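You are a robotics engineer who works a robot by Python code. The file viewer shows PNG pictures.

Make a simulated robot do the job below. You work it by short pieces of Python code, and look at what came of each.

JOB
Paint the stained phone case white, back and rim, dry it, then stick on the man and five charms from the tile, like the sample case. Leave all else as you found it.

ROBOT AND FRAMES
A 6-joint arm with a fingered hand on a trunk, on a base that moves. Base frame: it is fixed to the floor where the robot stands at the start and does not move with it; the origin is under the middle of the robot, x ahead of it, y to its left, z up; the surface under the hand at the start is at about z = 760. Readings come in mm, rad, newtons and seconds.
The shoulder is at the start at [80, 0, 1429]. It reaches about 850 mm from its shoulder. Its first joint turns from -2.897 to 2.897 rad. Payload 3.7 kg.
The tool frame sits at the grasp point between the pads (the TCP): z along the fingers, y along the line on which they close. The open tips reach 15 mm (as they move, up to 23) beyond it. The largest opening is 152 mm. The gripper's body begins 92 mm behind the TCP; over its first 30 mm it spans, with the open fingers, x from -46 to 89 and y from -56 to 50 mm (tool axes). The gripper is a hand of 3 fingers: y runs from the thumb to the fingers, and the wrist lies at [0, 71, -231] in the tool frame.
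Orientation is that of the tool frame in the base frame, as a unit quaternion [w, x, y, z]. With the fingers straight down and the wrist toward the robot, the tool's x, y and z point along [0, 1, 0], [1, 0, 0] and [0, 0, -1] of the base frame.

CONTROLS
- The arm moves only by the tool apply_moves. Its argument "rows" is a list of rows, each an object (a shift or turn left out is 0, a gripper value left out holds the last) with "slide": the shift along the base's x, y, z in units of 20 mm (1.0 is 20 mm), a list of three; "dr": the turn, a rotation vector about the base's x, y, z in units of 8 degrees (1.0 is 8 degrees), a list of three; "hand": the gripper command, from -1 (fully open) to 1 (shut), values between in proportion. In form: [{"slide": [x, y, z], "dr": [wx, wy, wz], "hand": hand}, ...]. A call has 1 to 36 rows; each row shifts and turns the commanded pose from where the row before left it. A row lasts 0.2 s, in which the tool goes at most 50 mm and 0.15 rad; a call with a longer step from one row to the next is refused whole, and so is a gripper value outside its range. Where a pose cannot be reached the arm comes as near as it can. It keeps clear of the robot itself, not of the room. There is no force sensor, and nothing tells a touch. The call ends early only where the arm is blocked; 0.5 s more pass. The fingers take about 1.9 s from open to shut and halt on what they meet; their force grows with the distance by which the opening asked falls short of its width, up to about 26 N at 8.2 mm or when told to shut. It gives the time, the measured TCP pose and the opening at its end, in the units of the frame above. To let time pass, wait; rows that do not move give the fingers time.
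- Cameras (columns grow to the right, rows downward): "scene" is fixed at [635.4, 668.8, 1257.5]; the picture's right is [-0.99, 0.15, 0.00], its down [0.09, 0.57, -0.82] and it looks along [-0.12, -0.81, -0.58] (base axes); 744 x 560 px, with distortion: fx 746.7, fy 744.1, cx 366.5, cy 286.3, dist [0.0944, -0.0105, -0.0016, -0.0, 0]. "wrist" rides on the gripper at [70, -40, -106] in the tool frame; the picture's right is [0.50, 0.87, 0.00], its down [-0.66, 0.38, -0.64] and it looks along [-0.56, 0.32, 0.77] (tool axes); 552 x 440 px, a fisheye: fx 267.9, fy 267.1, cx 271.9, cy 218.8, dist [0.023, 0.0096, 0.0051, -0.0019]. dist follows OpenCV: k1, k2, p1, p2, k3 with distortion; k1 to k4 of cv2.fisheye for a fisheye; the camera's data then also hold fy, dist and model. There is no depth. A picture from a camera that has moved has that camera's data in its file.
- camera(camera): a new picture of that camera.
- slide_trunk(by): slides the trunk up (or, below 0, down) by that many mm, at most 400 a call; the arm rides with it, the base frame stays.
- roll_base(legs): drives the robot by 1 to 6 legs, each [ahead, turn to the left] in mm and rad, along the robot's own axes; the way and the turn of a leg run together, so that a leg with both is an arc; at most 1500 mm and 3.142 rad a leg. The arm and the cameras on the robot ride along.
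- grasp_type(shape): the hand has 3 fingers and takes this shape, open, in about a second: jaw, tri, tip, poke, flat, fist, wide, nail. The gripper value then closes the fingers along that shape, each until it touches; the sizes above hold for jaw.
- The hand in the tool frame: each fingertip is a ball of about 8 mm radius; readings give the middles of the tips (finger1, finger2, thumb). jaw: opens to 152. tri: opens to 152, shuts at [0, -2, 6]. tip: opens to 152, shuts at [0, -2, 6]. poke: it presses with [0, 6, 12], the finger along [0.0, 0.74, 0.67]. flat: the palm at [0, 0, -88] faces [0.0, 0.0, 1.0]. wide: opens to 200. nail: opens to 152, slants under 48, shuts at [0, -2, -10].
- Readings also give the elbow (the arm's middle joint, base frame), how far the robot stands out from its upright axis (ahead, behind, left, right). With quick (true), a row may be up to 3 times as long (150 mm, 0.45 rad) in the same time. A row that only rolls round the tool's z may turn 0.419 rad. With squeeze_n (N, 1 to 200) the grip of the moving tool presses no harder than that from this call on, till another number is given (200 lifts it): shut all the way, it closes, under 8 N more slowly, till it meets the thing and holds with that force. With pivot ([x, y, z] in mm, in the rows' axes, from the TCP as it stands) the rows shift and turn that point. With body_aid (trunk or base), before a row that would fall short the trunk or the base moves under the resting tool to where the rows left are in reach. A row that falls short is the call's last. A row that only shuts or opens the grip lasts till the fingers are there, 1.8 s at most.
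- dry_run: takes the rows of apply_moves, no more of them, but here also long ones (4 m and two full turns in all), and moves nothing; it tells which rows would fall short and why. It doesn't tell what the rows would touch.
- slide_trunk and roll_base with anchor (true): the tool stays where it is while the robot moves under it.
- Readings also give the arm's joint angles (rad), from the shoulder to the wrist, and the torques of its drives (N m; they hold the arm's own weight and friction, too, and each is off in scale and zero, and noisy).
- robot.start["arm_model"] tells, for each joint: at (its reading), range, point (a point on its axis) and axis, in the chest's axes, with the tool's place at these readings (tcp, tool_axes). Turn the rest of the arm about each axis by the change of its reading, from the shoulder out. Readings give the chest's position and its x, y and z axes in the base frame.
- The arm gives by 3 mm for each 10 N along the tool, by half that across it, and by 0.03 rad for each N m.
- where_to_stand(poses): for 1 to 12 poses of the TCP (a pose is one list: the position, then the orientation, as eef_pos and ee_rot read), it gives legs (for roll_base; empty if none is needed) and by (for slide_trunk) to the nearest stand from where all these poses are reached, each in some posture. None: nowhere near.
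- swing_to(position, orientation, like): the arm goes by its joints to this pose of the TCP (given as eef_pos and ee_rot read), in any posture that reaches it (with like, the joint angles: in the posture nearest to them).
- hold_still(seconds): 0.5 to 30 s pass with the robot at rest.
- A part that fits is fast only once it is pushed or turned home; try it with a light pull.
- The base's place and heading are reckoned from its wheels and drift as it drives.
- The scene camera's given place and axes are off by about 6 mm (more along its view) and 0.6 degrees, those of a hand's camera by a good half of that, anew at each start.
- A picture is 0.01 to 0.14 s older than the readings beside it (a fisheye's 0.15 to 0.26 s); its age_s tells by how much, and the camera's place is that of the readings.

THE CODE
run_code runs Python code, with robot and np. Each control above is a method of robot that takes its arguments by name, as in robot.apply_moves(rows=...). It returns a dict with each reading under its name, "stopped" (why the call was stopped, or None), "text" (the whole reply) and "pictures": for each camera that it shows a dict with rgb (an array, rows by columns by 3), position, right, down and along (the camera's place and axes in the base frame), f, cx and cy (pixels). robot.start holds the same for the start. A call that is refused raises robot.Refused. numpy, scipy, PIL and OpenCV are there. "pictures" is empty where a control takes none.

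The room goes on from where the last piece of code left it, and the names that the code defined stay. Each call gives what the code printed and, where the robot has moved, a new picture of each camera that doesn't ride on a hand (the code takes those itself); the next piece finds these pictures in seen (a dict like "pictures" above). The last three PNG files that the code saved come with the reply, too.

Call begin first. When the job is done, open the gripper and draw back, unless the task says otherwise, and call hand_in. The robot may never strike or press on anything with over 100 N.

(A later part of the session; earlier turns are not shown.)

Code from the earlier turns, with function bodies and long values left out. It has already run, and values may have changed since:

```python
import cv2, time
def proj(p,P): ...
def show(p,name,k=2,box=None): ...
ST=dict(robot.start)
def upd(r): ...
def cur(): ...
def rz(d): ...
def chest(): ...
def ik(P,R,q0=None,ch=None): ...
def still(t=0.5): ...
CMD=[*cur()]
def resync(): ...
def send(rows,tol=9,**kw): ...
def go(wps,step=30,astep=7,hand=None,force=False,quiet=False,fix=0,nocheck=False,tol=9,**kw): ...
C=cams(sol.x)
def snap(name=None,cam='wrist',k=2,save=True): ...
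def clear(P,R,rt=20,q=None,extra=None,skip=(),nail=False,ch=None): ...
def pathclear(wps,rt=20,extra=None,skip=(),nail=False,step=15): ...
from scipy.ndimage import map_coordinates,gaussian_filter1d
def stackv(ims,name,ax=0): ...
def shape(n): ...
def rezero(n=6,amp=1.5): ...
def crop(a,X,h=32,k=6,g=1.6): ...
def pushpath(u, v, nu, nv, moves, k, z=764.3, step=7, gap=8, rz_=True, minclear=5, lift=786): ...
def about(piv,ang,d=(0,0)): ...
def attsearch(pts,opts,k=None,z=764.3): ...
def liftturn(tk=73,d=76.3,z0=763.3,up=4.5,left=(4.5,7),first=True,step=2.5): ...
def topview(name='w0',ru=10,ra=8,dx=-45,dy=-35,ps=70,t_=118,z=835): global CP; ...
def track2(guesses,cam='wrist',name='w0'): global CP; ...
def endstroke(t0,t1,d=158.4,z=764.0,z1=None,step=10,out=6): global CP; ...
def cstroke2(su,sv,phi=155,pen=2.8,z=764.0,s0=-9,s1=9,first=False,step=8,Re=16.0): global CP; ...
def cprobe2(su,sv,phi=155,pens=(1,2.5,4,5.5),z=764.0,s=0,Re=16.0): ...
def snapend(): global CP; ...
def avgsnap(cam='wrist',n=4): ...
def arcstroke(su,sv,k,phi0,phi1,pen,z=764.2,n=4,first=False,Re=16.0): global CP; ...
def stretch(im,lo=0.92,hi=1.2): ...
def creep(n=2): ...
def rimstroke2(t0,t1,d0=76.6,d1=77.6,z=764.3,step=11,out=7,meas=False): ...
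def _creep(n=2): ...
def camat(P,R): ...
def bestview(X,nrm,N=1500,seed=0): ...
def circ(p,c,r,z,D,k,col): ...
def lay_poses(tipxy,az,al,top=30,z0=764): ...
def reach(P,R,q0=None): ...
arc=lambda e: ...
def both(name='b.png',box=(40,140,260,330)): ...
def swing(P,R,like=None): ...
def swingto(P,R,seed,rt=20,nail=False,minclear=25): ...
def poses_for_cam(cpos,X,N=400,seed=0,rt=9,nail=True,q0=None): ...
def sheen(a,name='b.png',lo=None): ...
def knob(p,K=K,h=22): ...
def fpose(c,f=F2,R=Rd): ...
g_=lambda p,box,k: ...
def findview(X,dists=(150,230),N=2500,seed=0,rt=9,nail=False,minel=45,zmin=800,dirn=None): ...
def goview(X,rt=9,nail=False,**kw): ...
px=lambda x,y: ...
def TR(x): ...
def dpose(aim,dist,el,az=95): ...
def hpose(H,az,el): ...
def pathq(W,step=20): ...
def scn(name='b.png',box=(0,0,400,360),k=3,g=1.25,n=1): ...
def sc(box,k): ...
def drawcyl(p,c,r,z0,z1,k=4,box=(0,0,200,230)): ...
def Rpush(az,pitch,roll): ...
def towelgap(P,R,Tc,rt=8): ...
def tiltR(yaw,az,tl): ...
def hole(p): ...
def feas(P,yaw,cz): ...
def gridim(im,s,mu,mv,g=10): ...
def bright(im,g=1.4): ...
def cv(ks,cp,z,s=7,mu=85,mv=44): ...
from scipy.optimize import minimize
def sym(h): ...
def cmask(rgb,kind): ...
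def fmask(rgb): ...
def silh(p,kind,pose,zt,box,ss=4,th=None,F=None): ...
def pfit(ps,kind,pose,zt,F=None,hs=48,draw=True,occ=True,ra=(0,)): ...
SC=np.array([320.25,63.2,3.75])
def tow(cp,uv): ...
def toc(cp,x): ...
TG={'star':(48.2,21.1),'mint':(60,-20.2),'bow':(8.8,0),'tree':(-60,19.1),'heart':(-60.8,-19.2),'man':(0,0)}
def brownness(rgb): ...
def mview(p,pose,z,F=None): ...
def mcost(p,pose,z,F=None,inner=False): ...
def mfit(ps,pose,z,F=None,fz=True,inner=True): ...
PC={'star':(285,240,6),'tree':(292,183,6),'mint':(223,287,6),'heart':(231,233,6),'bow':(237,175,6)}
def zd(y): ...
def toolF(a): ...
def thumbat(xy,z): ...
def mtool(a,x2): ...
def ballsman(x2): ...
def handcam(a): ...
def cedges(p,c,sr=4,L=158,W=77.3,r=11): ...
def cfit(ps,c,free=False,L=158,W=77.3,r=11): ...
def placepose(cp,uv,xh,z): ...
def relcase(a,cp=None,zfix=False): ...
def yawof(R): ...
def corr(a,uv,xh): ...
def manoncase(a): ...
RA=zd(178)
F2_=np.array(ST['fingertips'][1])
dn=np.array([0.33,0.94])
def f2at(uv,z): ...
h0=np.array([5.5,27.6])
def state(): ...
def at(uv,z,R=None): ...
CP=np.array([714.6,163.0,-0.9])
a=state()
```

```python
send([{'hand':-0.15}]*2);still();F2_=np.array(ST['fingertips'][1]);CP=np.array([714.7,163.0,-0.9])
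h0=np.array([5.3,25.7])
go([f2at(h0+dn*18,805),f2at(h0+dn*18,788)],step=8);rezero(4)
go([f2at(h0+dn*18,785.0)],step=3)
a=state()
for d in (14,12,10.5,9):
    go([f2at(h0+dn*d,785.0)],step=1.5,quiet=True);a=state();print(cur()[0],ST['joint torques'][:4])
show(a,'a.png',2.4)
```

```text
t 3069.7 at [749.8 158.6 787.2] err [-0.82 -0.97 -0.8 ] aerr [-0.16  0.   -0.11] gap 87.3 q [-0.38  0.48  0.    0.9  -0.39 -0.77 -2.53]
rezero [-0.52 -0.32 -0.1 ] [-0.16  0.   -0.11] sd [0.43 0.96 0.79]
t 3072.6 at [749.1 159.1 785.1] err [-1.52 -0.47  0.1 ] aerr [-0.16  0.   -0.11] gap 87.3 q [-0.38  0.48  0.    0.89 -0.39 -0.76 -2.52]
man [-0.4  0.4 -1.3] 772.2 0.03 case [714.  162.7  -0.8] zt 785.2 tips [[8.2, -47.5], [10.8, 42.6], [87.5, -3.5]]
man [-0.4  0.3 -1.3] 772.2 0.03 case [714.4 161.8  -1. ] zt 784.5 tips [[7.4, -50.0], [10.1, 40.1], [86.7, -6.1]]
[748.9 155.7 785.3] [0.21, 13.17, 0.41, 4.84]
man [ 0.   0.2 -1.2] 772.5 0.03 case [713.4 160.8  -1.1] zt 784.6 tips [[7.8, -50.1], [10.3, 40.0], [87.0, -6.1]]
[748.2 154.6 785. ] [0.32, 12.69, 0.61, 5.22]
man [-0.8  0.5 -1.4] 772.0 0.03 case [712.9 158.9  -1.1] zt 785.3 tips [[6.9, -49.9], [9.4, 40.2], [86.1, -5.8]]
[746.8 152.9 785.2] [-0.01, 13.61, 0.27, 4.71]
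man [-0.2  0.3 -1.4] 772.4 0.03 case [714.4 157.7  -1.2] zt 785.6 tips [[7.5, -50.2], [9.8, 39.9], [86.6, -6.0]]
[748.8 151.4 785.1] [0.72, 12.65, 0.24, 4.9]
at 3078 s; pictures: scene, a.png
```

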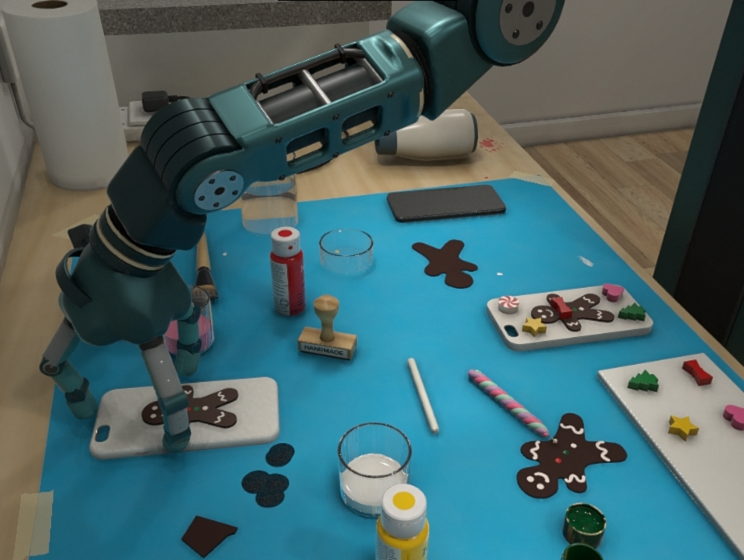

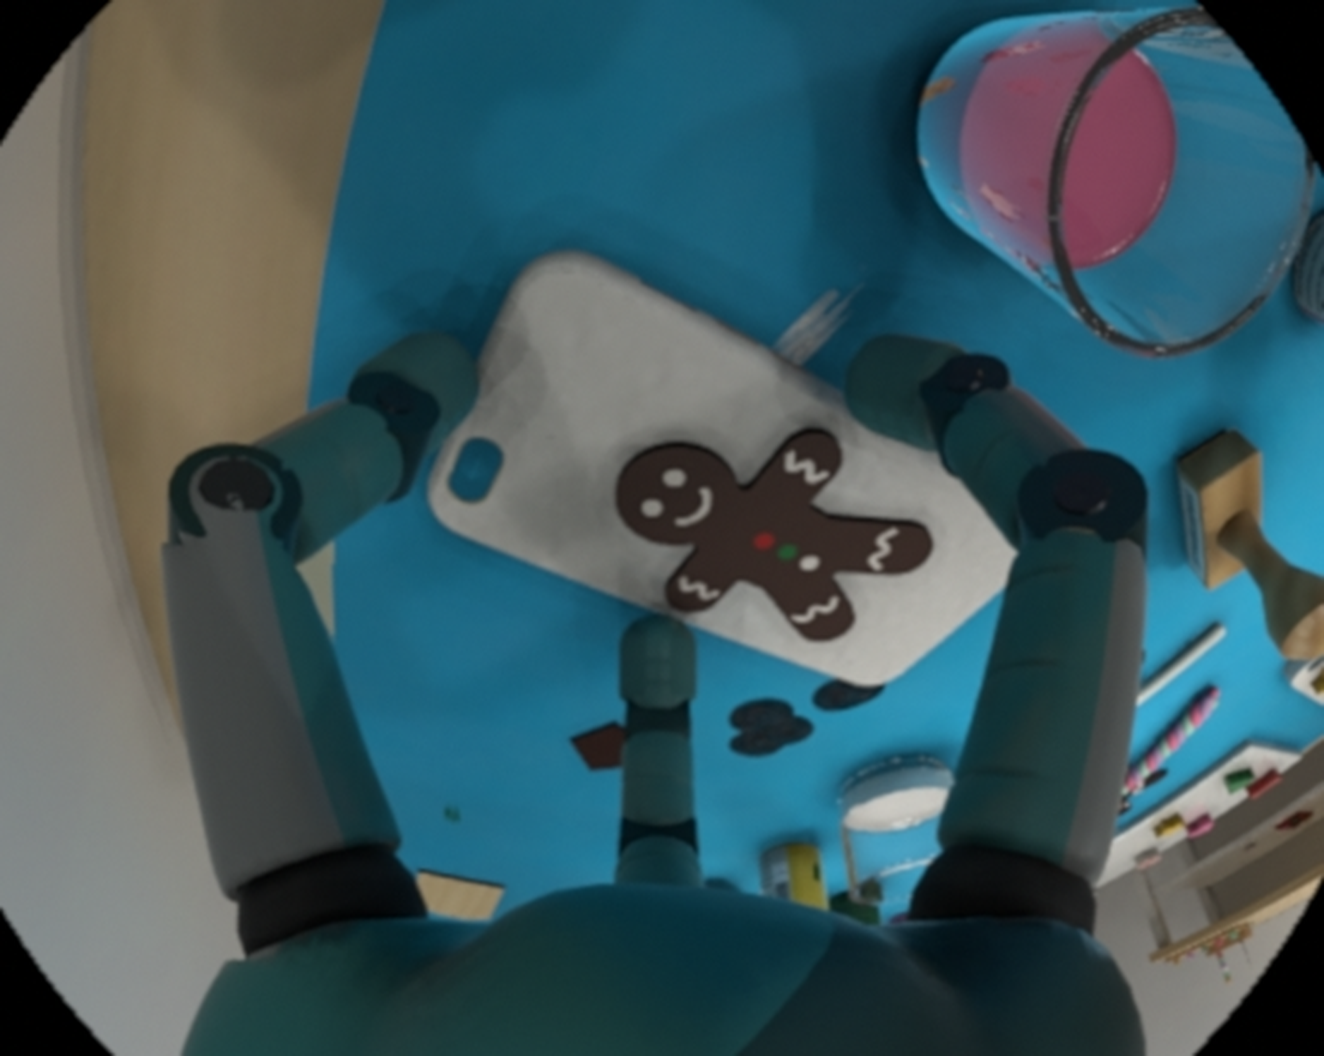

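```python
go([(CMD[0]+[0.5,3,1],RA),(CMD[0]+[0.5,5,20],RA)],step=5,quiet=True)
send([{'hand':-0.3}]*2);a=state();CP=np.array([713.8,158.0,-1.15]);TH_=np.array(ST['fingertips'][2]);print(ST['fingertips'])
def that(uv,z): return (np.r_[tow(CP,uv)[:2]-(RA@TH_)[:2],z],RA)
go([that((50,0),800),that((50,0),788)],step=8);rezero(4)
go([that((50,0),785.2)],step=3);a=state()
for d in (47,45,43,41):
    go([that((d,0),785.2)],step=1.5,quiet=True);a=state();print(cur()[0],ST['joint torques'][:4])
show(a,'a.png',2.4)
```

```text
man [-1.4  1.1 -1.3] 771.4 0.03 case [713.9 157.3  -1.2] zt 805.2 tips [[3.2, -48.4], [5.4, 50.9], [91.3, -1.0]]
[[49.0, 28.8, 6.2], [-50.3, 28.4, 6.0], [0.0, -58.5, 5.9]]
t 3082.4 at [705.2 158.4 789.4] err [-0.13 -0.64  1.4 ] aerr [-0.24 -0.08 -0.27] gap 98.7 q [-0.42  0.32  0.    1.18 -0.38 -0.89 -2.53]
rezero [ 0.45 -0.04  0.62] [-0.22 -0.1  -0.27] sd [0.51 0.49 0.24]
t 3085.3 at [704.3 158.4 785. ] err [-1.03 -0.64 -0.2 ] aerr [ 0.24 -0.09  0.38] gap 98.7 q [-0.42  0.32  0.    1.16 -0.37 -0.87 -2.54]
man [-0.8  0.3 -1.4] 772.4 0.04 case [713.7 156.8  -1. ] zt 785.1 tips [[-38.8, -47.3], [-37.2, 51.9], [49.1, 0.6]]
man [-0.7  0.2 -1.4] 772.4 0.04 case [714.3 158.1  -1. ] zt 785.8 tips [[-41.8, -46.9], [-40.3, 52.4], [46.1, 1.1]]
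[701.9 160.1 785.3] [0.77, 11.53, 0.6, 5.21]
man [-0.8  0.2 -1.4] 772.4 0.04 case [713.4 157.3  -1. ] zt 785.3 tips [[-42.4, -47.1], [-41.0, 52.2], [44.8, 0.3]]
[700.3 159.1 785.1] [0.35, 11.14, 0.65, 4.85]
man [-0.8  0.2 -1.4] 772.4 0.04 case [710.9 157.5  -1. ] zt 785.4 tips [[-42.4, -47.0], [-40.9, 52.3], [44.9, 0.3]]
[697.9 159.4 785.3] [0.3, 10.69, 0.49, 5.03]
man [-0.8  0.2 -1.4] 772.5 0.04 case [709.5 158.   -1. ] zt 785.5 tips [[-42.2, -47.1], [-40.8, 52.2], [45.0, 0.3]]
[696.6 159.8 786.5] [0.32, 10.05, 0.48, 4.94]
at 3091 s; pictures: scene, a.png
```

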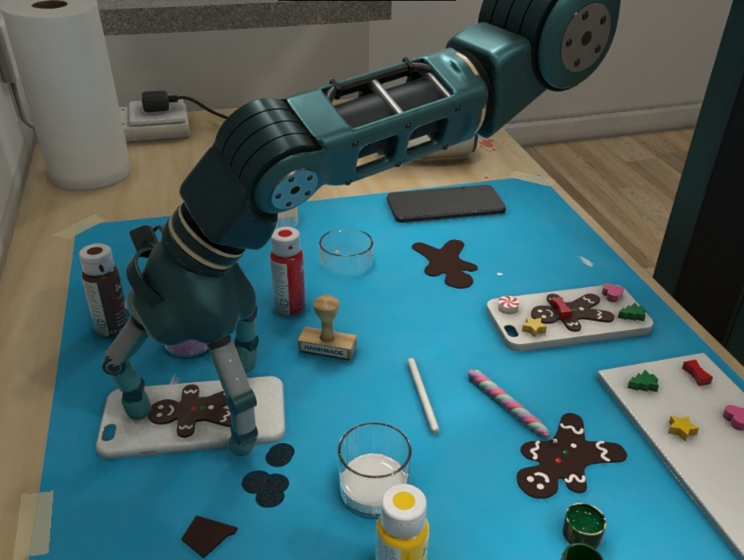

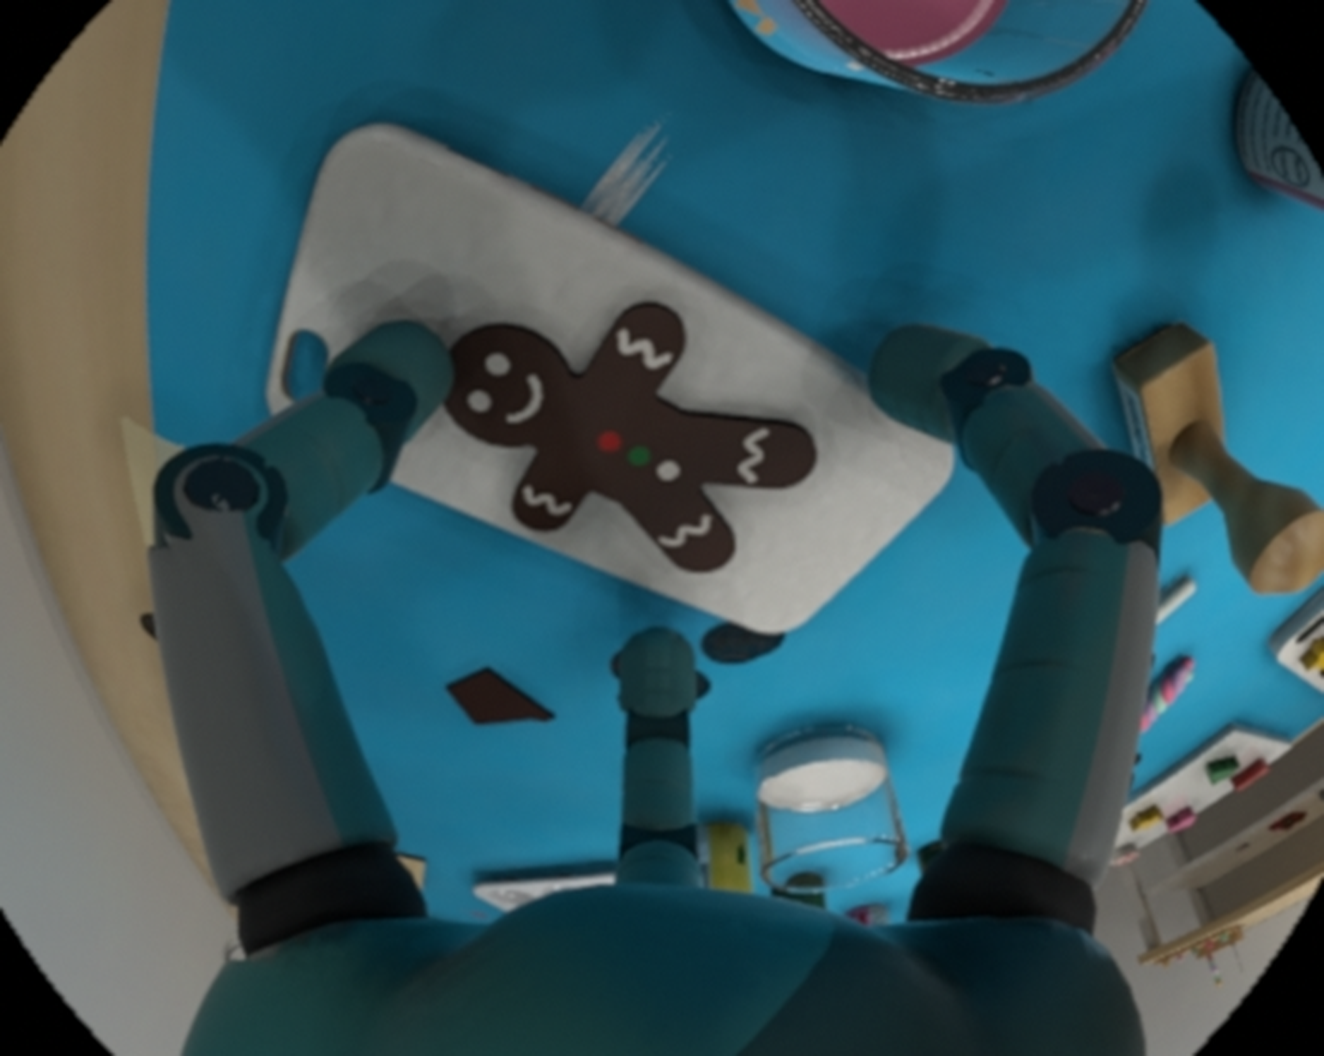

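```python
go([(CMD[0]+[3,0,1],RA),(CMD[0]+[5,0,22],RA)],step=5,quiet=True)
send([{'hand':1.0}]*2,squeeze_n=15);a=state()
CP=np.array([709.3,157.7,-1.0])
def press(uv,zc,R=None,over=4.0,hold=3,up=12):
    go([at(uv,zc+up,R),at(uv,zc+2.5,R)],step=8,quiet=True);t0=np.array(ST['joint torques'])
    go([at(uv,zc-over,R)],step=1.7,quiet=True);still(hold);print(uv,'cmd',round(CMD[0][2],1),'at',cur()[0],'dtau',(np.array(ST['joint torques'])-t0)[[1,3]].round(1))
    go([at(uv,zc+2,R)],step=2.5,quiet=True);go([at(uv,zc+up,R)],step=8,quiet=True)
for uv in ((25,0),(-22,0),(3,0)): press(uv,787.8)
go([at((-10,28),835)],step=10);a=state()
```

```text
man [-0.8  0.1 -1. ] 772.5 0.07 case [709.3 157.8  -1.3] zt 807.5 tips [[-12.4, -3.4], [-13.4, 9.2], [-4.0, 1.9]]
(25, 0) cmd 783.8 at [734.3 159.  789. ] dtau [-1.7 -1.9]
(-22, 0) cmd 783.8 at [687.8 158.6 788. ] dtau [-4.1 -2.8]
(3, 0) cmd 783.8 at [711.3 158.2 787.4] dtau [-3.1 -1.8]
t 3120.9 at [699.9 185.2 834.9] err [ 0.11 -0.67 -0.1 ] aerr [ 0.24 -0.41  0.38] gap 0.1 q [-0.48  0.32  0.    1.36 -0.37 -1.07 -2.55]
man [-1.   0.7 -1.2] 772.0 0.02 case [710.3 156.8  -1.3] zt 834.8 tips [[-14.1, 22.4], [-14.6, 34.3], [-5.7, 27.7]]
at 3121 s; pictures: scene
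```

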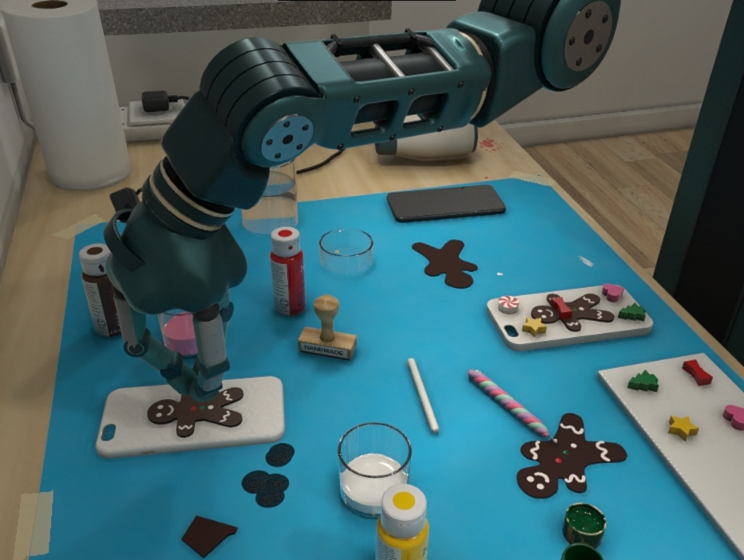

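```python
CP=np.array([709.6,157.4,-1.15])
GR={'mint':(165,0,26),'star':(168,0,27),'heart':(180,-0.5,25),'tree':(120,-5,26),'bow':(180,-4,27)}
c,Rc=chest();print(c)
def fe(P,yaw,cz):
    aa=np.degrees(np.arctan2(P[1],P[0]-270));rel=(yaw-aa+180)%360-180
    q,e=ik(np.array(P,float),zd(yaw),[-np.radians(aa),0.3,0,1.3,0,-1.5,np.clip(-np.radians(rel),-2.9,2.9)],(np.array([c[0],c[1],cz]),Rc));return '%.0f/%.2f/%.2f/%.2f'%(e,q[3],q[5],q[6])
for k,(ps_,gc,ro) in GR.items():
    for cz in (1345,1387,1440):
        y=PC[k][2]+ps_;T=tow(CP,TG[k])
        print(k,cz,'pick',[fe(np.r_[PC[k][:2],z],y,cz) for z in (782,825)],'place',[fe(np.r_[T[:2],z],ps_-1,cz) for z in (782,840)])
```

```text
[ 190.4   -0.4 1386.9]
mint 1345 pick ['3/1.66/-2.01/-1.25', '26/1.84/-2.01/-1.37'] place ['0/0.98/-0.96/-2.35', '0/1.24/-1.17/-2.46']
mint 1387 pick ['0/1.49/-1.90/-1.15', '4/1.66/-2.01/-1.26'] place ['0/0.69/-0.77/-2.20', '0/1.06/-1.02/-2.38']
mint 1440 pick ['0/1.23/-1.72/-1.02', '0/1.44/-1.86/-1.12'] place ['16/0.24/-0.47/-1.78', '0/0.73/-0.79/-2.22']
star 1345 pick ['0/1.88/-1.90/-1.44', '3/2.03/-2.01/-1.56'] place ['0/0.96/-0.97/-2.30', '0/1.21/-1.18/-2.43']
star 1387 pick ['0/1.71/-1.78/-1.34', '0/1.88/-1.90/-1.45'] place ['0/0.65/-0.77/-2.14', '0/1.04/-1.03/-2.34']
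star 1440 pick ['0/1.47/-1.62/-1.21', '0/1.67/-1.75/-1.32'] place ['18/0.24/-0.49/-1.74', '0/0.70/-0.80/-2.17']
heart 1345 pick ['0/1.88/-1.92/-1.42', '6/2.04/-2.01/-1.54'] place ['0/1.60/-1.09/-2.64', '0/1.79/-1.29/-2.71']
heart 1387 pick ['0/1.72/-1.80/-1.31', '0/1.88/-1.92/-1.42'] place ['0/1.43/-0.93/-2.57', '0/1.66/-1.14/-2.66']
heart 1440 pick ['0/1.48/-1.63/-1.19', '0/1.67/-1.77/-1.29'] place ['0/1.16/-0.73/-2.46', '0/1.45/-0.95/-2.58']
tree 1345 pick ['45/1.98/-2.01/-0.83', '65/2.17/-2.01/-0.93'] place ['0/1.22/-1.66/-1.51', '0/1.44/-1.82/-1.66']
tree 1387 pick ['24/1.78/-2.01/-0.73', '46/1.98/-2.01/-0.83'] place ['0/1.01/-1.52/-1.39', '0/1.29/-1.70/-1.55']
tree 1440 pick ['0/1.51/-1.97/-0.61', '19/1.73/-2.01/-0.70'] place ['0/0.55/-1.27/-1.18', '0/1.04/-1.53/-1.41']
bow 1345 pick ['0/2.02/-1.95/-1.33', '11/2.19/-2.01/-1.46'] place ['0/1.28/-0.99/-2.64', '0/1.49/-1.20/-2.71']
bow 1387 pick ['0/1.86/-1.83/-1.23', '0/2.03/-1.96/-1.33'] place ['0/1.08/-0.82/-2.56', '0/1.35/-1.05/-2.66']
bow 1440 pick ['0/1.62/-1.67/-1.11', '0/1.82/-1.80/-1.21'] place ['0/0.69/-0.56/-2.37', '0/1.11/-0.84/-2.57']
at 3121 s; pictures: none, as the robot has not moved
```

```python
GR['mint']=(175,0,26)
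def hval(r): return 1-(r*1.0-7.6)/38.5
def safego(W,rt=27,step=20,minc=12,**kw):
    pc=pathclear(W,rt);assert pc[0][0]>minc and pc[1]<0.6,pc
    return go(W,step=step,**kw)
def relcam(a,z=None):
    c=camat(np.array([0,0,a['tcp'][0][2] if z is None else z]),a['tcp'][1]);c['rgb']=a['rgb'];return c
def approach(k,ztop=776.7):
    ps_,gc,ro=GR[k];R=zd(PC[k][2]+ps_);xy=tow(PC[k],(gc,0))[:2]
    safego([(np.r_[xy,803],R)],step=10,quiet=True);rezero(4);go([(np.r_[xy,797],R)],step=4,quiet=True)
    for it in range(2):
        still();a=avgsnap(n=2);x,f,ims=pfit([relcam(a)],k,PC[k]-np.r_[a['tcp'][0][:2],0],ztop)
        if k=='mint': x[2]=PC[k][2]
        d=tow(x,(gc,0))[:2];dy=(x[2]+ps_-yawof(a['tcp'][1])+180)%360-180;print('rel',x,'d',d,'dy',round(dy,1),'z',a['tcp'][0][2],round(f))
        if it==0: send([{'slide':[d[0]/20,d[1]/20,-8/20],'dr':[0,0,np.clip(dy,-6,6)/8]}])
    send([{'slide':[d[0]/20,d[1]/20,0]}]);return a,ims
def touch(zexp,over=2.0):
    send([{'slide':[0,0,(zexp+1.5-CMD[0][2])/40]}]*2);still(.5);z0=cur()[0][2];t0=np.array(ST['joint torques'])
    send([{'slide':[0,0,-(1.5+over)/40]}]*2);still(.5);print('touch: cmd',round(CMD[0][2],1),'z before',z0,'z',cur()[0][2],'dtau',(np.array(ST['joint torques'])-t0)[[1,3]].round(1));return cur()[0][2]
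def totile(k,z=845):
    ps_,gc,ro=GR[k];y=max(PC[k][2]+ps_,186)
    safego([(np.r_[CMD[0][:2],860],CMD[1]),(np.array([600,170,890.]),zd(178)),(np.array([420,200,885.]),zd(186)),(np.r_[PC[k][:2],z],zd(y))],step=25,quiet=True)
send([{'hand':hval(26)}]*2,squeeze_n=5);print(ST['fingertips'])
totile('mint',828);a,ims=approach('mint');zc=touch(782.4)
stackv(ims+[crop(a,np.r_[PC['mint'][:2],776],80,2,1.4)],'a.png',1)
```

```text
[[23.1, 12.9, 6.8], [-22.8, 12.9, 6.2], [-0.3, -26.3, 6.1]]
rezero [-0.85 -0.56  0.53] [ 0.08 -0.08  0.31] sd [0.38 0.66 0.69]
rel [ 2.24 -1.22  5.99] d [ 2.24 -1.22] dy 0.0 z 797.0 -357
rel [0.16 0.03 5.99] d [0.16 0.03] dy 0.0 z 788.8 -329
touch: cmd 780.4 z before 785.0 z 784.6 dtau [-0.8 -1.8]
at 3136 s; pictures: scene, a.png
```

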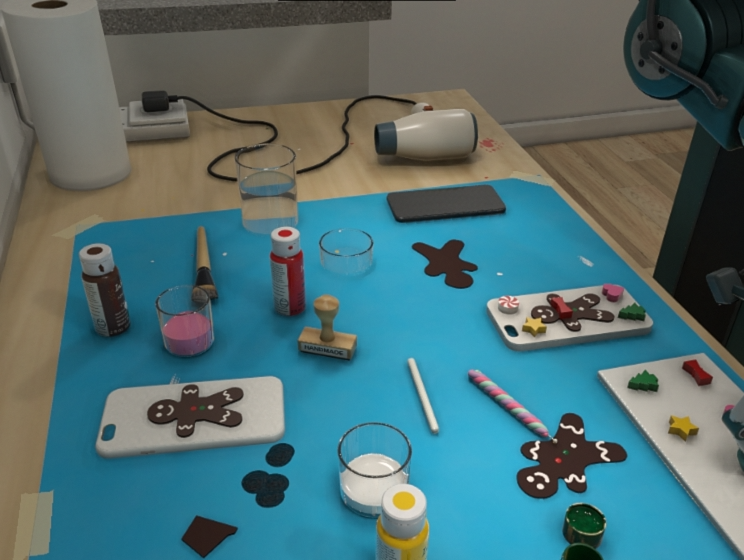

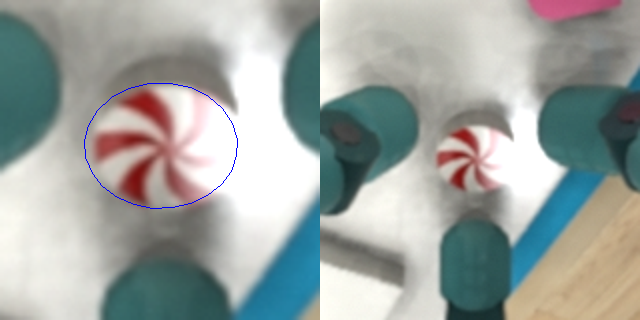

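```python
def grab(k,zc,sq=5):
    send([{'slide':[0,0,(zc+0.6-CMD[0][2])/40]}]*2);still(.5);print('z',cur()[0][2])
    send([{'hand':1.0}]*2,squeeze_n=sq);still(.5);print(ST['finger_gap'],ST['fingertips']);a0=snap()
    send([{'slide':[0,0,1.5/20]}]*3+[{'slide':[0,0,5/20]}]*3);still(.5);print(ST['finger_gap'],ST['fingertips']);a=avgsnap(n=3)
    return a0,a
def inhand(k,a,x0=None):
    ps_,gc,ro=GR[k];th=180-ps_
    if x0 is None: x0=np.r_[rz(th)[:2,:2]@np.array([-gc,0]),th]
    x,f,ims=pfit([handcam(a)],k,x0,-6.0,ra=(0,) if k=='mint' else (-12,0,12))
    if k=='mint': x[2]=th
    return x,f,ims
a0,a=grab('mint',zc)
xh,f,ims=inhand('mint',a);print(xh,f)
stackv(ims+[crop(handcam(p),np.array([0,0,-6.]),80,2,1.4) for p in (a0,a)],'a.png',1)
```

```text
z 784.5
19.1 [[12.7, 8.7, 6.7], [-12.7, 7.3, 5.1], [0.5, -16.9, 5.4]]
0.0 [[6.6, 3.9, 6.7], [-5.6, 4.3, 7.2], [0.3, -8.0, 6.5]]
[ 13.3  -13.08   5.  ] -235.71376745555472
at 3142 s; pictures: scene, a.png
```

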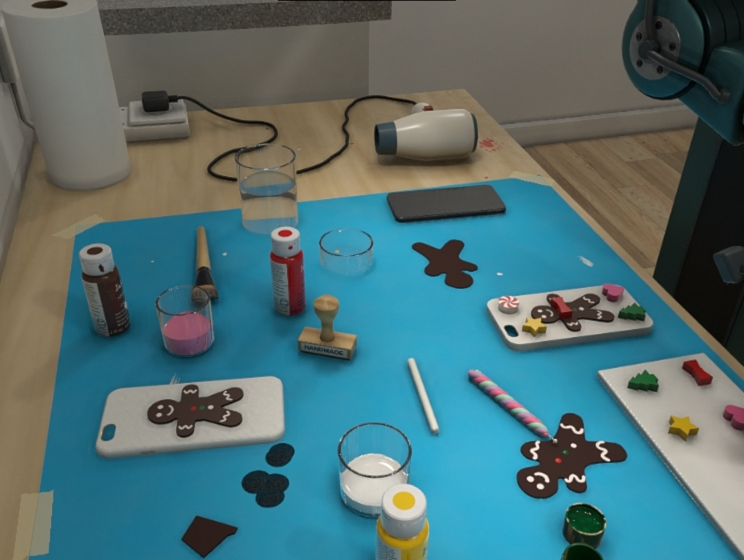

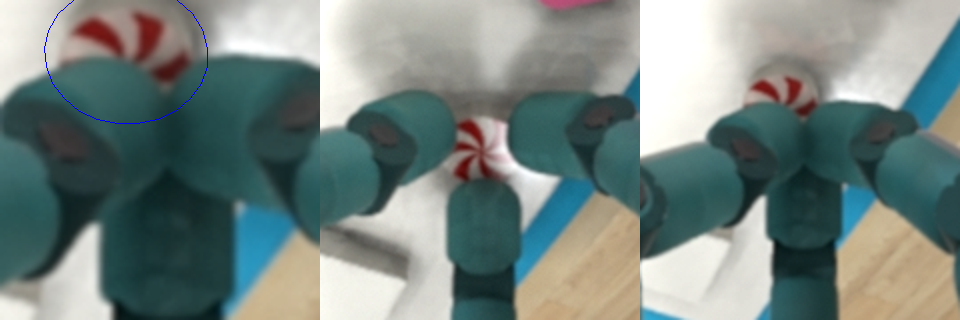

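```python
print('closed at',a0['tcp'][0])
R=CMD[1].copy();Pm=CMD[0].copy()
go([(Pm+[0,22,8],R)],step=8,quiet=True);still();a=avgsnap(n=2);x,f,ims=pfit([a],'mint',PC['mint'],776.7);print(x)
def probe(xy,z0,z1,R,dz=1.2):
    go([(np.r_[xy,z0+6],R),(np.r_[xy,z0],R)],step=6,quiet=True);still(.5);out=[];prev=snap()['rgb'].astype(float)[20:140,150:400]
    z=z0
    while z>z1:
        send([{'slide':[0,0,-dz/20]}]);still(.5);z-=dz;im=snap()['rgb'].astype(float)[20:140,150:400]
        d=np.abs(cv2.GaussianBlur(im-prev,(0,0),1)).mean();prev=im;out.append((round(z,1),cur()[0][2],round(d,2)))
        if cur()[0][2]-z>2.8: break
    print(out);go([(np.r_[xy,z0+6],R)],step=5,quiet=True)
probe(Pm[:2],797,786,R)
probe(Pm[:2]+[32,5],789,779,R) if False else None
go([(np.r_[Pm[:2]+[32,8],803],R)],step=10,quiet=True);probe(Pm[:2]+[32,8],789,779,R)
```

```text
closed at [223.9 288.  787. ]
[230.99 290.13  -2.02]
[(795.8, np.float64(794.9), np.float64(1.03)), (794.6, np.float64(794.6), np.float64(3.82)), (793.4, np.float64(793.3), np.float64(12.38)), (792.2, np.float64(793.1), np.float64(6.84)), (791.0, np.float64(793.0), np.float64(2.0)), (789.8, np.float64(793.4), np.float64(1.41))]
[(787.8, np.float64(786.4), np.float64(1.78)), (786.6, np.float64(786.2), np.float64(12.29)), (785.4, np.float64(785.6), np.float64(3.91)), (784.2, np.float64(785.5), np.float64(4.0)), (783.0, np.float64(785.4), np.float64(11.79)), (781.8, np.float64(785.2), np.float64(4.44))]
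at 3162 s; pictures: scene
```

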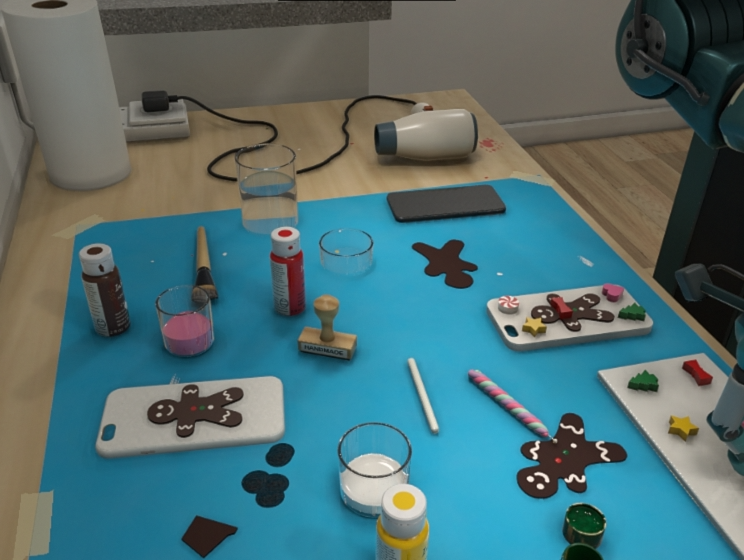

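```python
go([(np.r_[228,300,825],zd(186))],step=12,quiet=True)
shape('nail');send([{'hand':0.52}]*2,squeeze_n=5);print(ST['finger_gap'],ST['fingertips'])
TH=8.0;ZT=777.3
still();a=avgsnap(n=3);x,f,ims=pfit([a],'mint',np.array([228,289,6.]),ZT);print(x,f)
stackv(ims+[crop(a,np.r_[x[:2],776],80,2,1.4)],'a.png',1);show(a,'b.png',2)
```

```text
nail 142.8 [[70.3, 40.0, 7.6], [-67.2, 39.1, 9.2], [-0.1, -80.4, 8.4]]
36.2 [[23.3, 12.8, -9.8], [-21.8, 12.6, -8.8], [0.0, -26.9, -9.9]]
[232.32 288.9    8.36] -409.22188668972797
at 3167 s; pictures: scene, a.png, b.png
```

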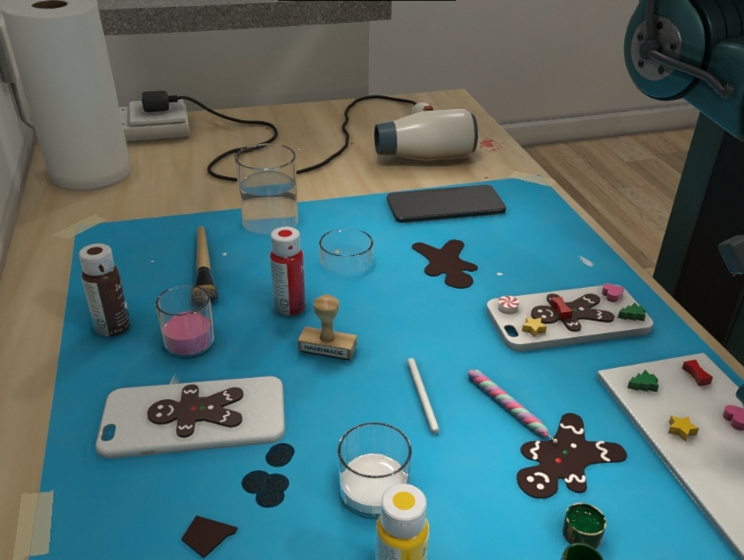

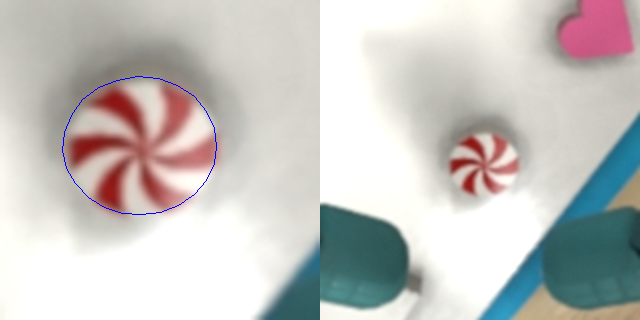

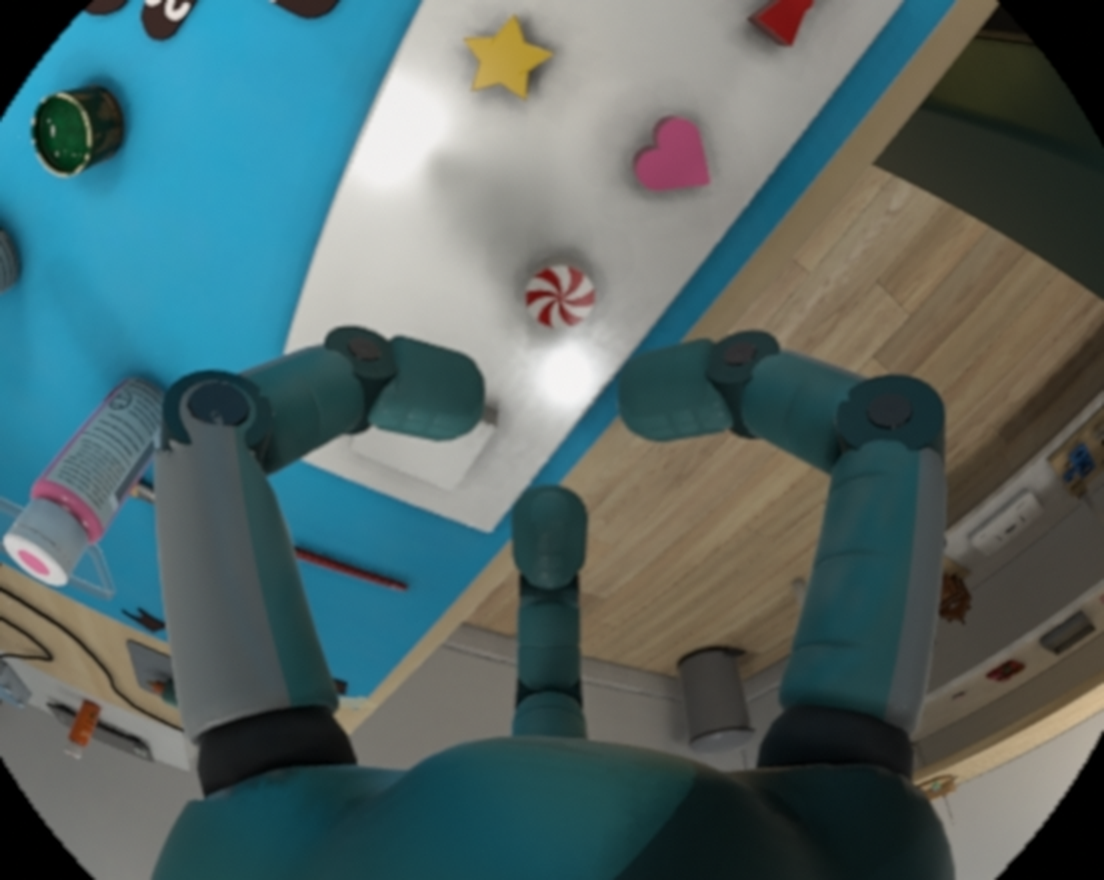

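```python
PC['mint']=np.array([232.3,288.9,7.0]);GR['mint']=(170,0,26)
def approachN(k,ztop=ZT,zs=769.7):
    ps_,gc,ro=GR[k];R=zd(PC[k][2]+ps_);xy=tow(PC[k],(gc,0))[:2]
    pc=pathclear([(np.r_[xy,zs+24],R),(np.r_[xy,zs],R)],27,nail=True);assert pc[1]<0.6 and pc[0][0]>12,pc
    go([(np.r_[xy,zs+24],R)],step=10,quiet=True);rezero(4);go([(np.r_[xy,zs+14],R)],step=4,quiet=True)
    for it in range(2):
        still();a=avgsnap(n=2);x,f,ims=pfit([relcam(a)],k,PC[k]-np.r_[a['tcp'][0][:2],0],ztop)
        if k=='mint': x[2]=PC[k][2]
        d=tow(x,(gc,0))[:2];dy=(x[2]+ps_-yawof(a['tcp'][1])+180)%360-180;print('rel',x,'d',d,'dy',round(dy,1),'z',a['tcp'][0][2],round(f))
        if it==0: send([{'slide':[d[0]/40,d[1]/40,-4.5/20],'dr':[0,0,np.clip(dy,-6,6)/16]}]*2)
    send([{'slide':[d[0]/20,d[1]/20,0]}]);return a,ims
a,ims=approachN('mint');zc=touch(769.8,1.2);a1=snap()
stackv(ims+[crop(handcam(p),np.array([0,0,6.]),80,2,1.4) for p in (a,a1)],'a.png',1)
```

```text
rezero [-0.8   0.65  0.  ] [-0.08  0.08  0.41] sd [0.5  0.05 0.34]
rel [0.43 0.29 7.  ] d [0.43 0.29] dy 0.2 z 784.3 -383
rel [-0.51 -0.72  7.  ] d [-0.51 -0.72] dy 0.2 z 774.6 -430
touch: cmd 768.6 z before 772.7 z 769.2 dtau [-0.2 -0. ]
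at 3176 s; pictures: scene, a.png
```

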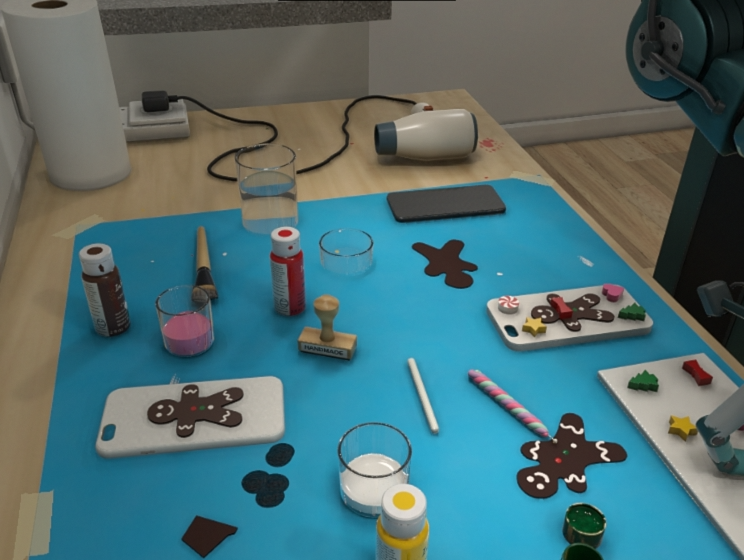

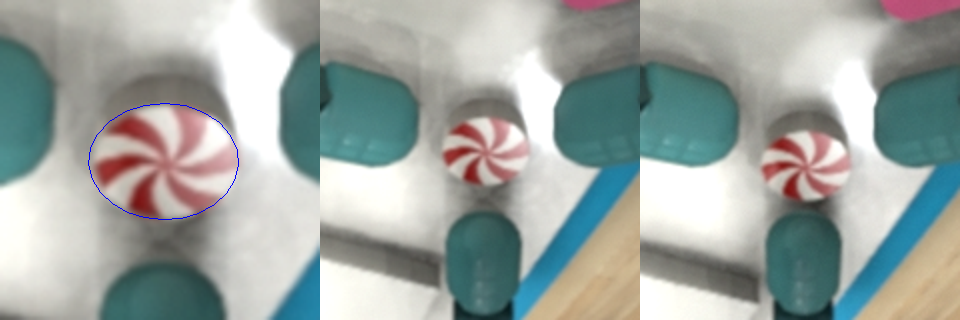

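```python
t0=np.array(ST['joint torques'])
for i in range(3):
    send([{'slide':[0,0,-1.2/20]}]);still(.5);dt=(np.array(ST['joint torques'])-t0)[[1,3]];print(round(CMD[0][2],1),cur()[0],dt.round(1),ST['fingertips'])
    if cur()[0][2]-CMD[0][2]>2.0: break
```

```text
767.4 [232.8 288.3 768.3] [-0.2  0. ] [[23.3, 12.8, -9.8], [-21.8, 12.6, -8.8], [0.0, -26.9, -9.9]]
766.2 [232.9 288.1 766.8] [ 0.7 -0.2] [[23.3, 12.8, -9.8], [-21.8, 12.6, -8.8], [0.0, -26.9, -9.9]]
765.0 [233.  288.3 766.3] [-0.6 -0.6] [[23.3, 12.8, -9.8], [-23.0, 12.6, -10.8], [0.0, -26.9, -9.9]]
at 3179 s; pictures: scene
```

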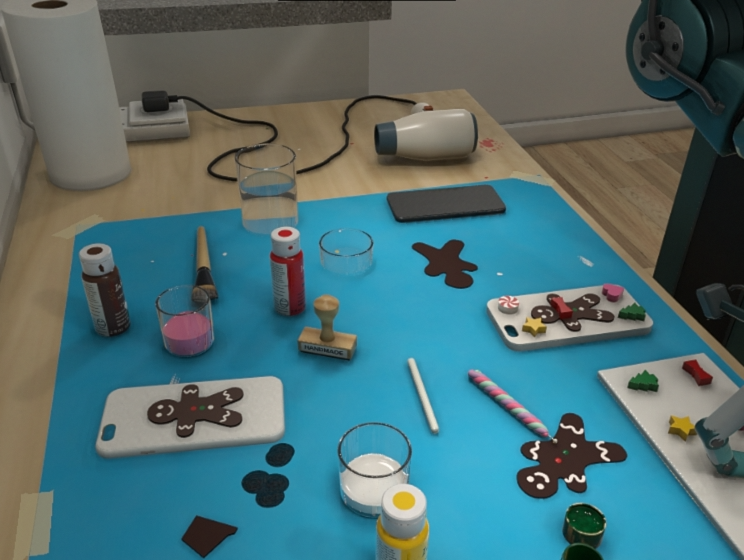

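```python
def grabN(sq=5):
    send([{'hand':1.0}]*2,squeeze_n=sq);print(ST['finger_gap'],ST['fingertips'],cur()[0]);a0=snap()
    send([{'slide':[0,0,8/20]}]*3);still(.5);print(ST['finger_gap'],ST['fingertips']);a=avgsnap(n=3);return a0,a
a0,a=grabN()
stackv([crop(handcam(p),np.array([0,0,6.]),70,4,1.4) for p in (a0,a)],'a.png',1)
```

```text
20.4 [[14.8, 9.5, -10.3], [-15.8, 8.4, -10.5], [0.7, -18.4, -9.6]] [233.  288.3 766.1]
18.3 [[13.9, 8.1, -10.2], [-15.5, 8.8, -10.0], [0.7, -18.4, -9.6]]
at 3182 s; pictures: scene, a.png
```

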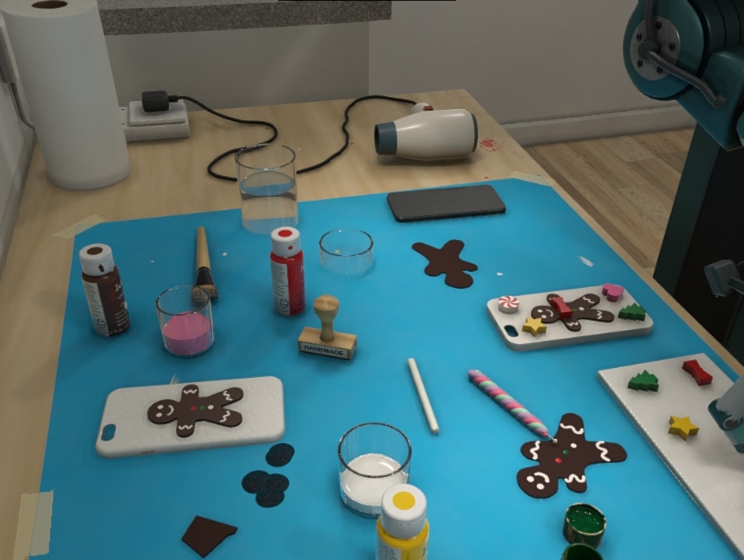

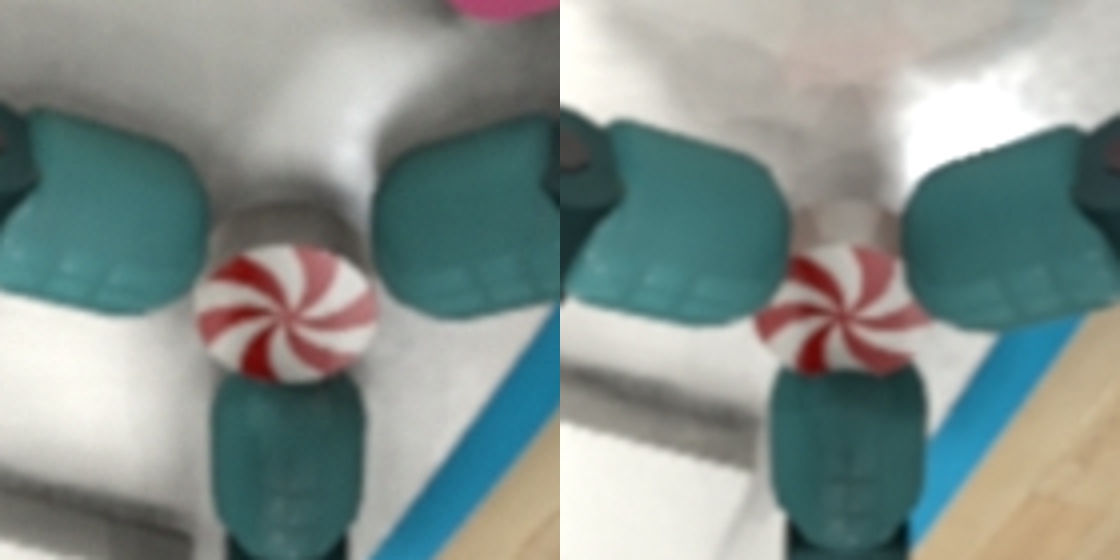

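```python
def swirl(p,xy,z):
    r=np.linspace(4,8.5,8)[:,None];t=np.radians(np.arange(0,360,3))[None]
    X=np.stack([xy[0]+r*np.cos(t),xy[1]+r*np.sin(t),np.full((8,120),z)],-1);uv=proj(p,X)
    m=map_coordinates(cmask(p['rgb'],'mint'),[uv[...,1],uv[...,0]],order=1);F=[(m*np.exp(1j*n*t)).mean(1) for n in (6,7,8)]
    n=int(np.argmax([np.abs(f).mean() for f in F]));return n+6,F[n]
def swirlfit(p,xy,z):
    def c(x): return -np.abs(swirl(p,x,z)[1]).mean()
    r=minimize(c,xy,method='Nelder-Mead',options=dict(initial_simplex=np.array(xy)+np.array([[0,0],[1,0],[0,1.]]),xatol=.05));return r.x,swirl(p,r.x,z)
xs,(n,Fs)=swirlfit(C['c2'],tow(SC,TG['mint'])[:2],778.6);print('sample',toc(SC,np.r_[xs,0]),n)
def phase(F): return np.degrees(np.angle((F*np.conj(Fs)).sum()))/n+SC[2]
x_,(n_,F)=swirlfit(C['t2'],[223.3,288.7],777);print('tile start',x_,n_,phase(F))
for z in (8,10,12):
    x_,(n_,F)=swirlfit(handcam(a),pfit([handcam(a)],'mint',np.array([0,0,0.]),z)[0][:2],z);print('hand z',z,x_,n_,phase(F))
T=tow(CP,TG['mint'])
for y in (135,145,155,165,175):
    P=np.r_[T[:2],770];q,e=ik(P,zd(y),[-.3,.6,0,.7,-.4,-.8,-2.2]);print(y,round(e,1),q[[3,5,6]].round(2),clear(P,zd(y),24,q,nail=True))
```

```text
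sample [ 60.15 -20.13  -3.75] 6
tile start [222.8 287.9] 6 6.794626827349854
hand z 8 [-1.77  2.93] 6 15.682913190663456
hand z 10 [-0.88  1.45] 6 16.13720946030473
hand z 12 [ 0.05 -0.12] 6 16.619280834807235
135 11.5 [ 0.24 -0.88 -1.45] (np.float64(30.5), 'brown', 5)
145 5.2 [ 0.24 -0.78 -1.59] (np.float64(19.0), 'brown', 5)
155 0.0 [ 0.33 -0.7  -1.81] (np.float64(11.6), 'brown', 5)
165 0.0 [ 0.54 -0.67 -2.14] (np.float64(9.7), 'brown', 5)
175 0.0 [ 0.63 -0.61 -2.44] (np.float64(6.6), 'pinkg', 9)
at 3182 s; pictures: none, as the robot has not moved
```

```python
ZH=11.0
xh=np.array([-0.4,0.7,22.0])
def safegoN(W,step=20,minc=8,**kw):
    pc=pathclear(W,24,nail=True);assert pc[0][0]>minc and pc[1]<0.6,pc
    return go(W,step=step,**kw)
def tocase(dz=0):
    safegoN([(np.r_[CMD[0][:2],max(CMD[0][2],815)],CMD[1]),(np.array([330,230,850.]),zd(186)),(np.array([430,195,875.]),zd(182)),(np.array([600,170,885.]),zd(175))],step=20,quiet=True)
    if dz: upd(robot.slide_trunk(by=dz));resync();print(cur()[0],chest()[0])
tocase(-30)
P,R=placepose(CP,TG['mint'],xh,800);print(P,yawof(R))
safegoN([(np.array([720,165,845.]),zd(165)),(P,R)],step=14);rezero(4)
go([(P-[0,0,20],R)],step=5)
still();a=avgsnap(n=3);print(corr(a,TG['mint'],xh),TG['mint']);show(a,'a.png',2.4)
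x_,(n_,F)=swirlfit(handcam(a),xh[:2],ZH);print(x_,phase(F))
```

```text
[599.5 169.5 856.4] [ 190.7   -1.  1356.7]
[769.28 135.2  800.  ] 156.85
t 3191.7 at [770.1 135.5 798.6] err [ 0.82  0.3  -1.4 ] aerr [-0.03 -0.16 -0.11] gap 17.8 q [-0.36  0.54  0.    0.96 -0.55 -1.03 -2.2 ]
rezero [ 0.6   0.13 -0.9 ] [-0.03 -0.16 -0.11] sd [0.19 0.51 0.86]
t 3195.8 at [769.1 134.7 779.7] err [-0.18 -0.5  -0.3 ] aerr [-0.06  0.1  -0.11] gap 17.8 q [-0.36  0.56  0.    0.85 -0.57 -0.96 -2.15]
(array([ 60.62, -21.44,   0.05]), np.float64(780.325702783545), array([-60.2 ,  23.62,  -1.31]), 80, np.float64(0.14)) (60, -20.2)
[-0.27  0.37] 15.598759400830085
at 3196 s; pictures: scene, a.png
```

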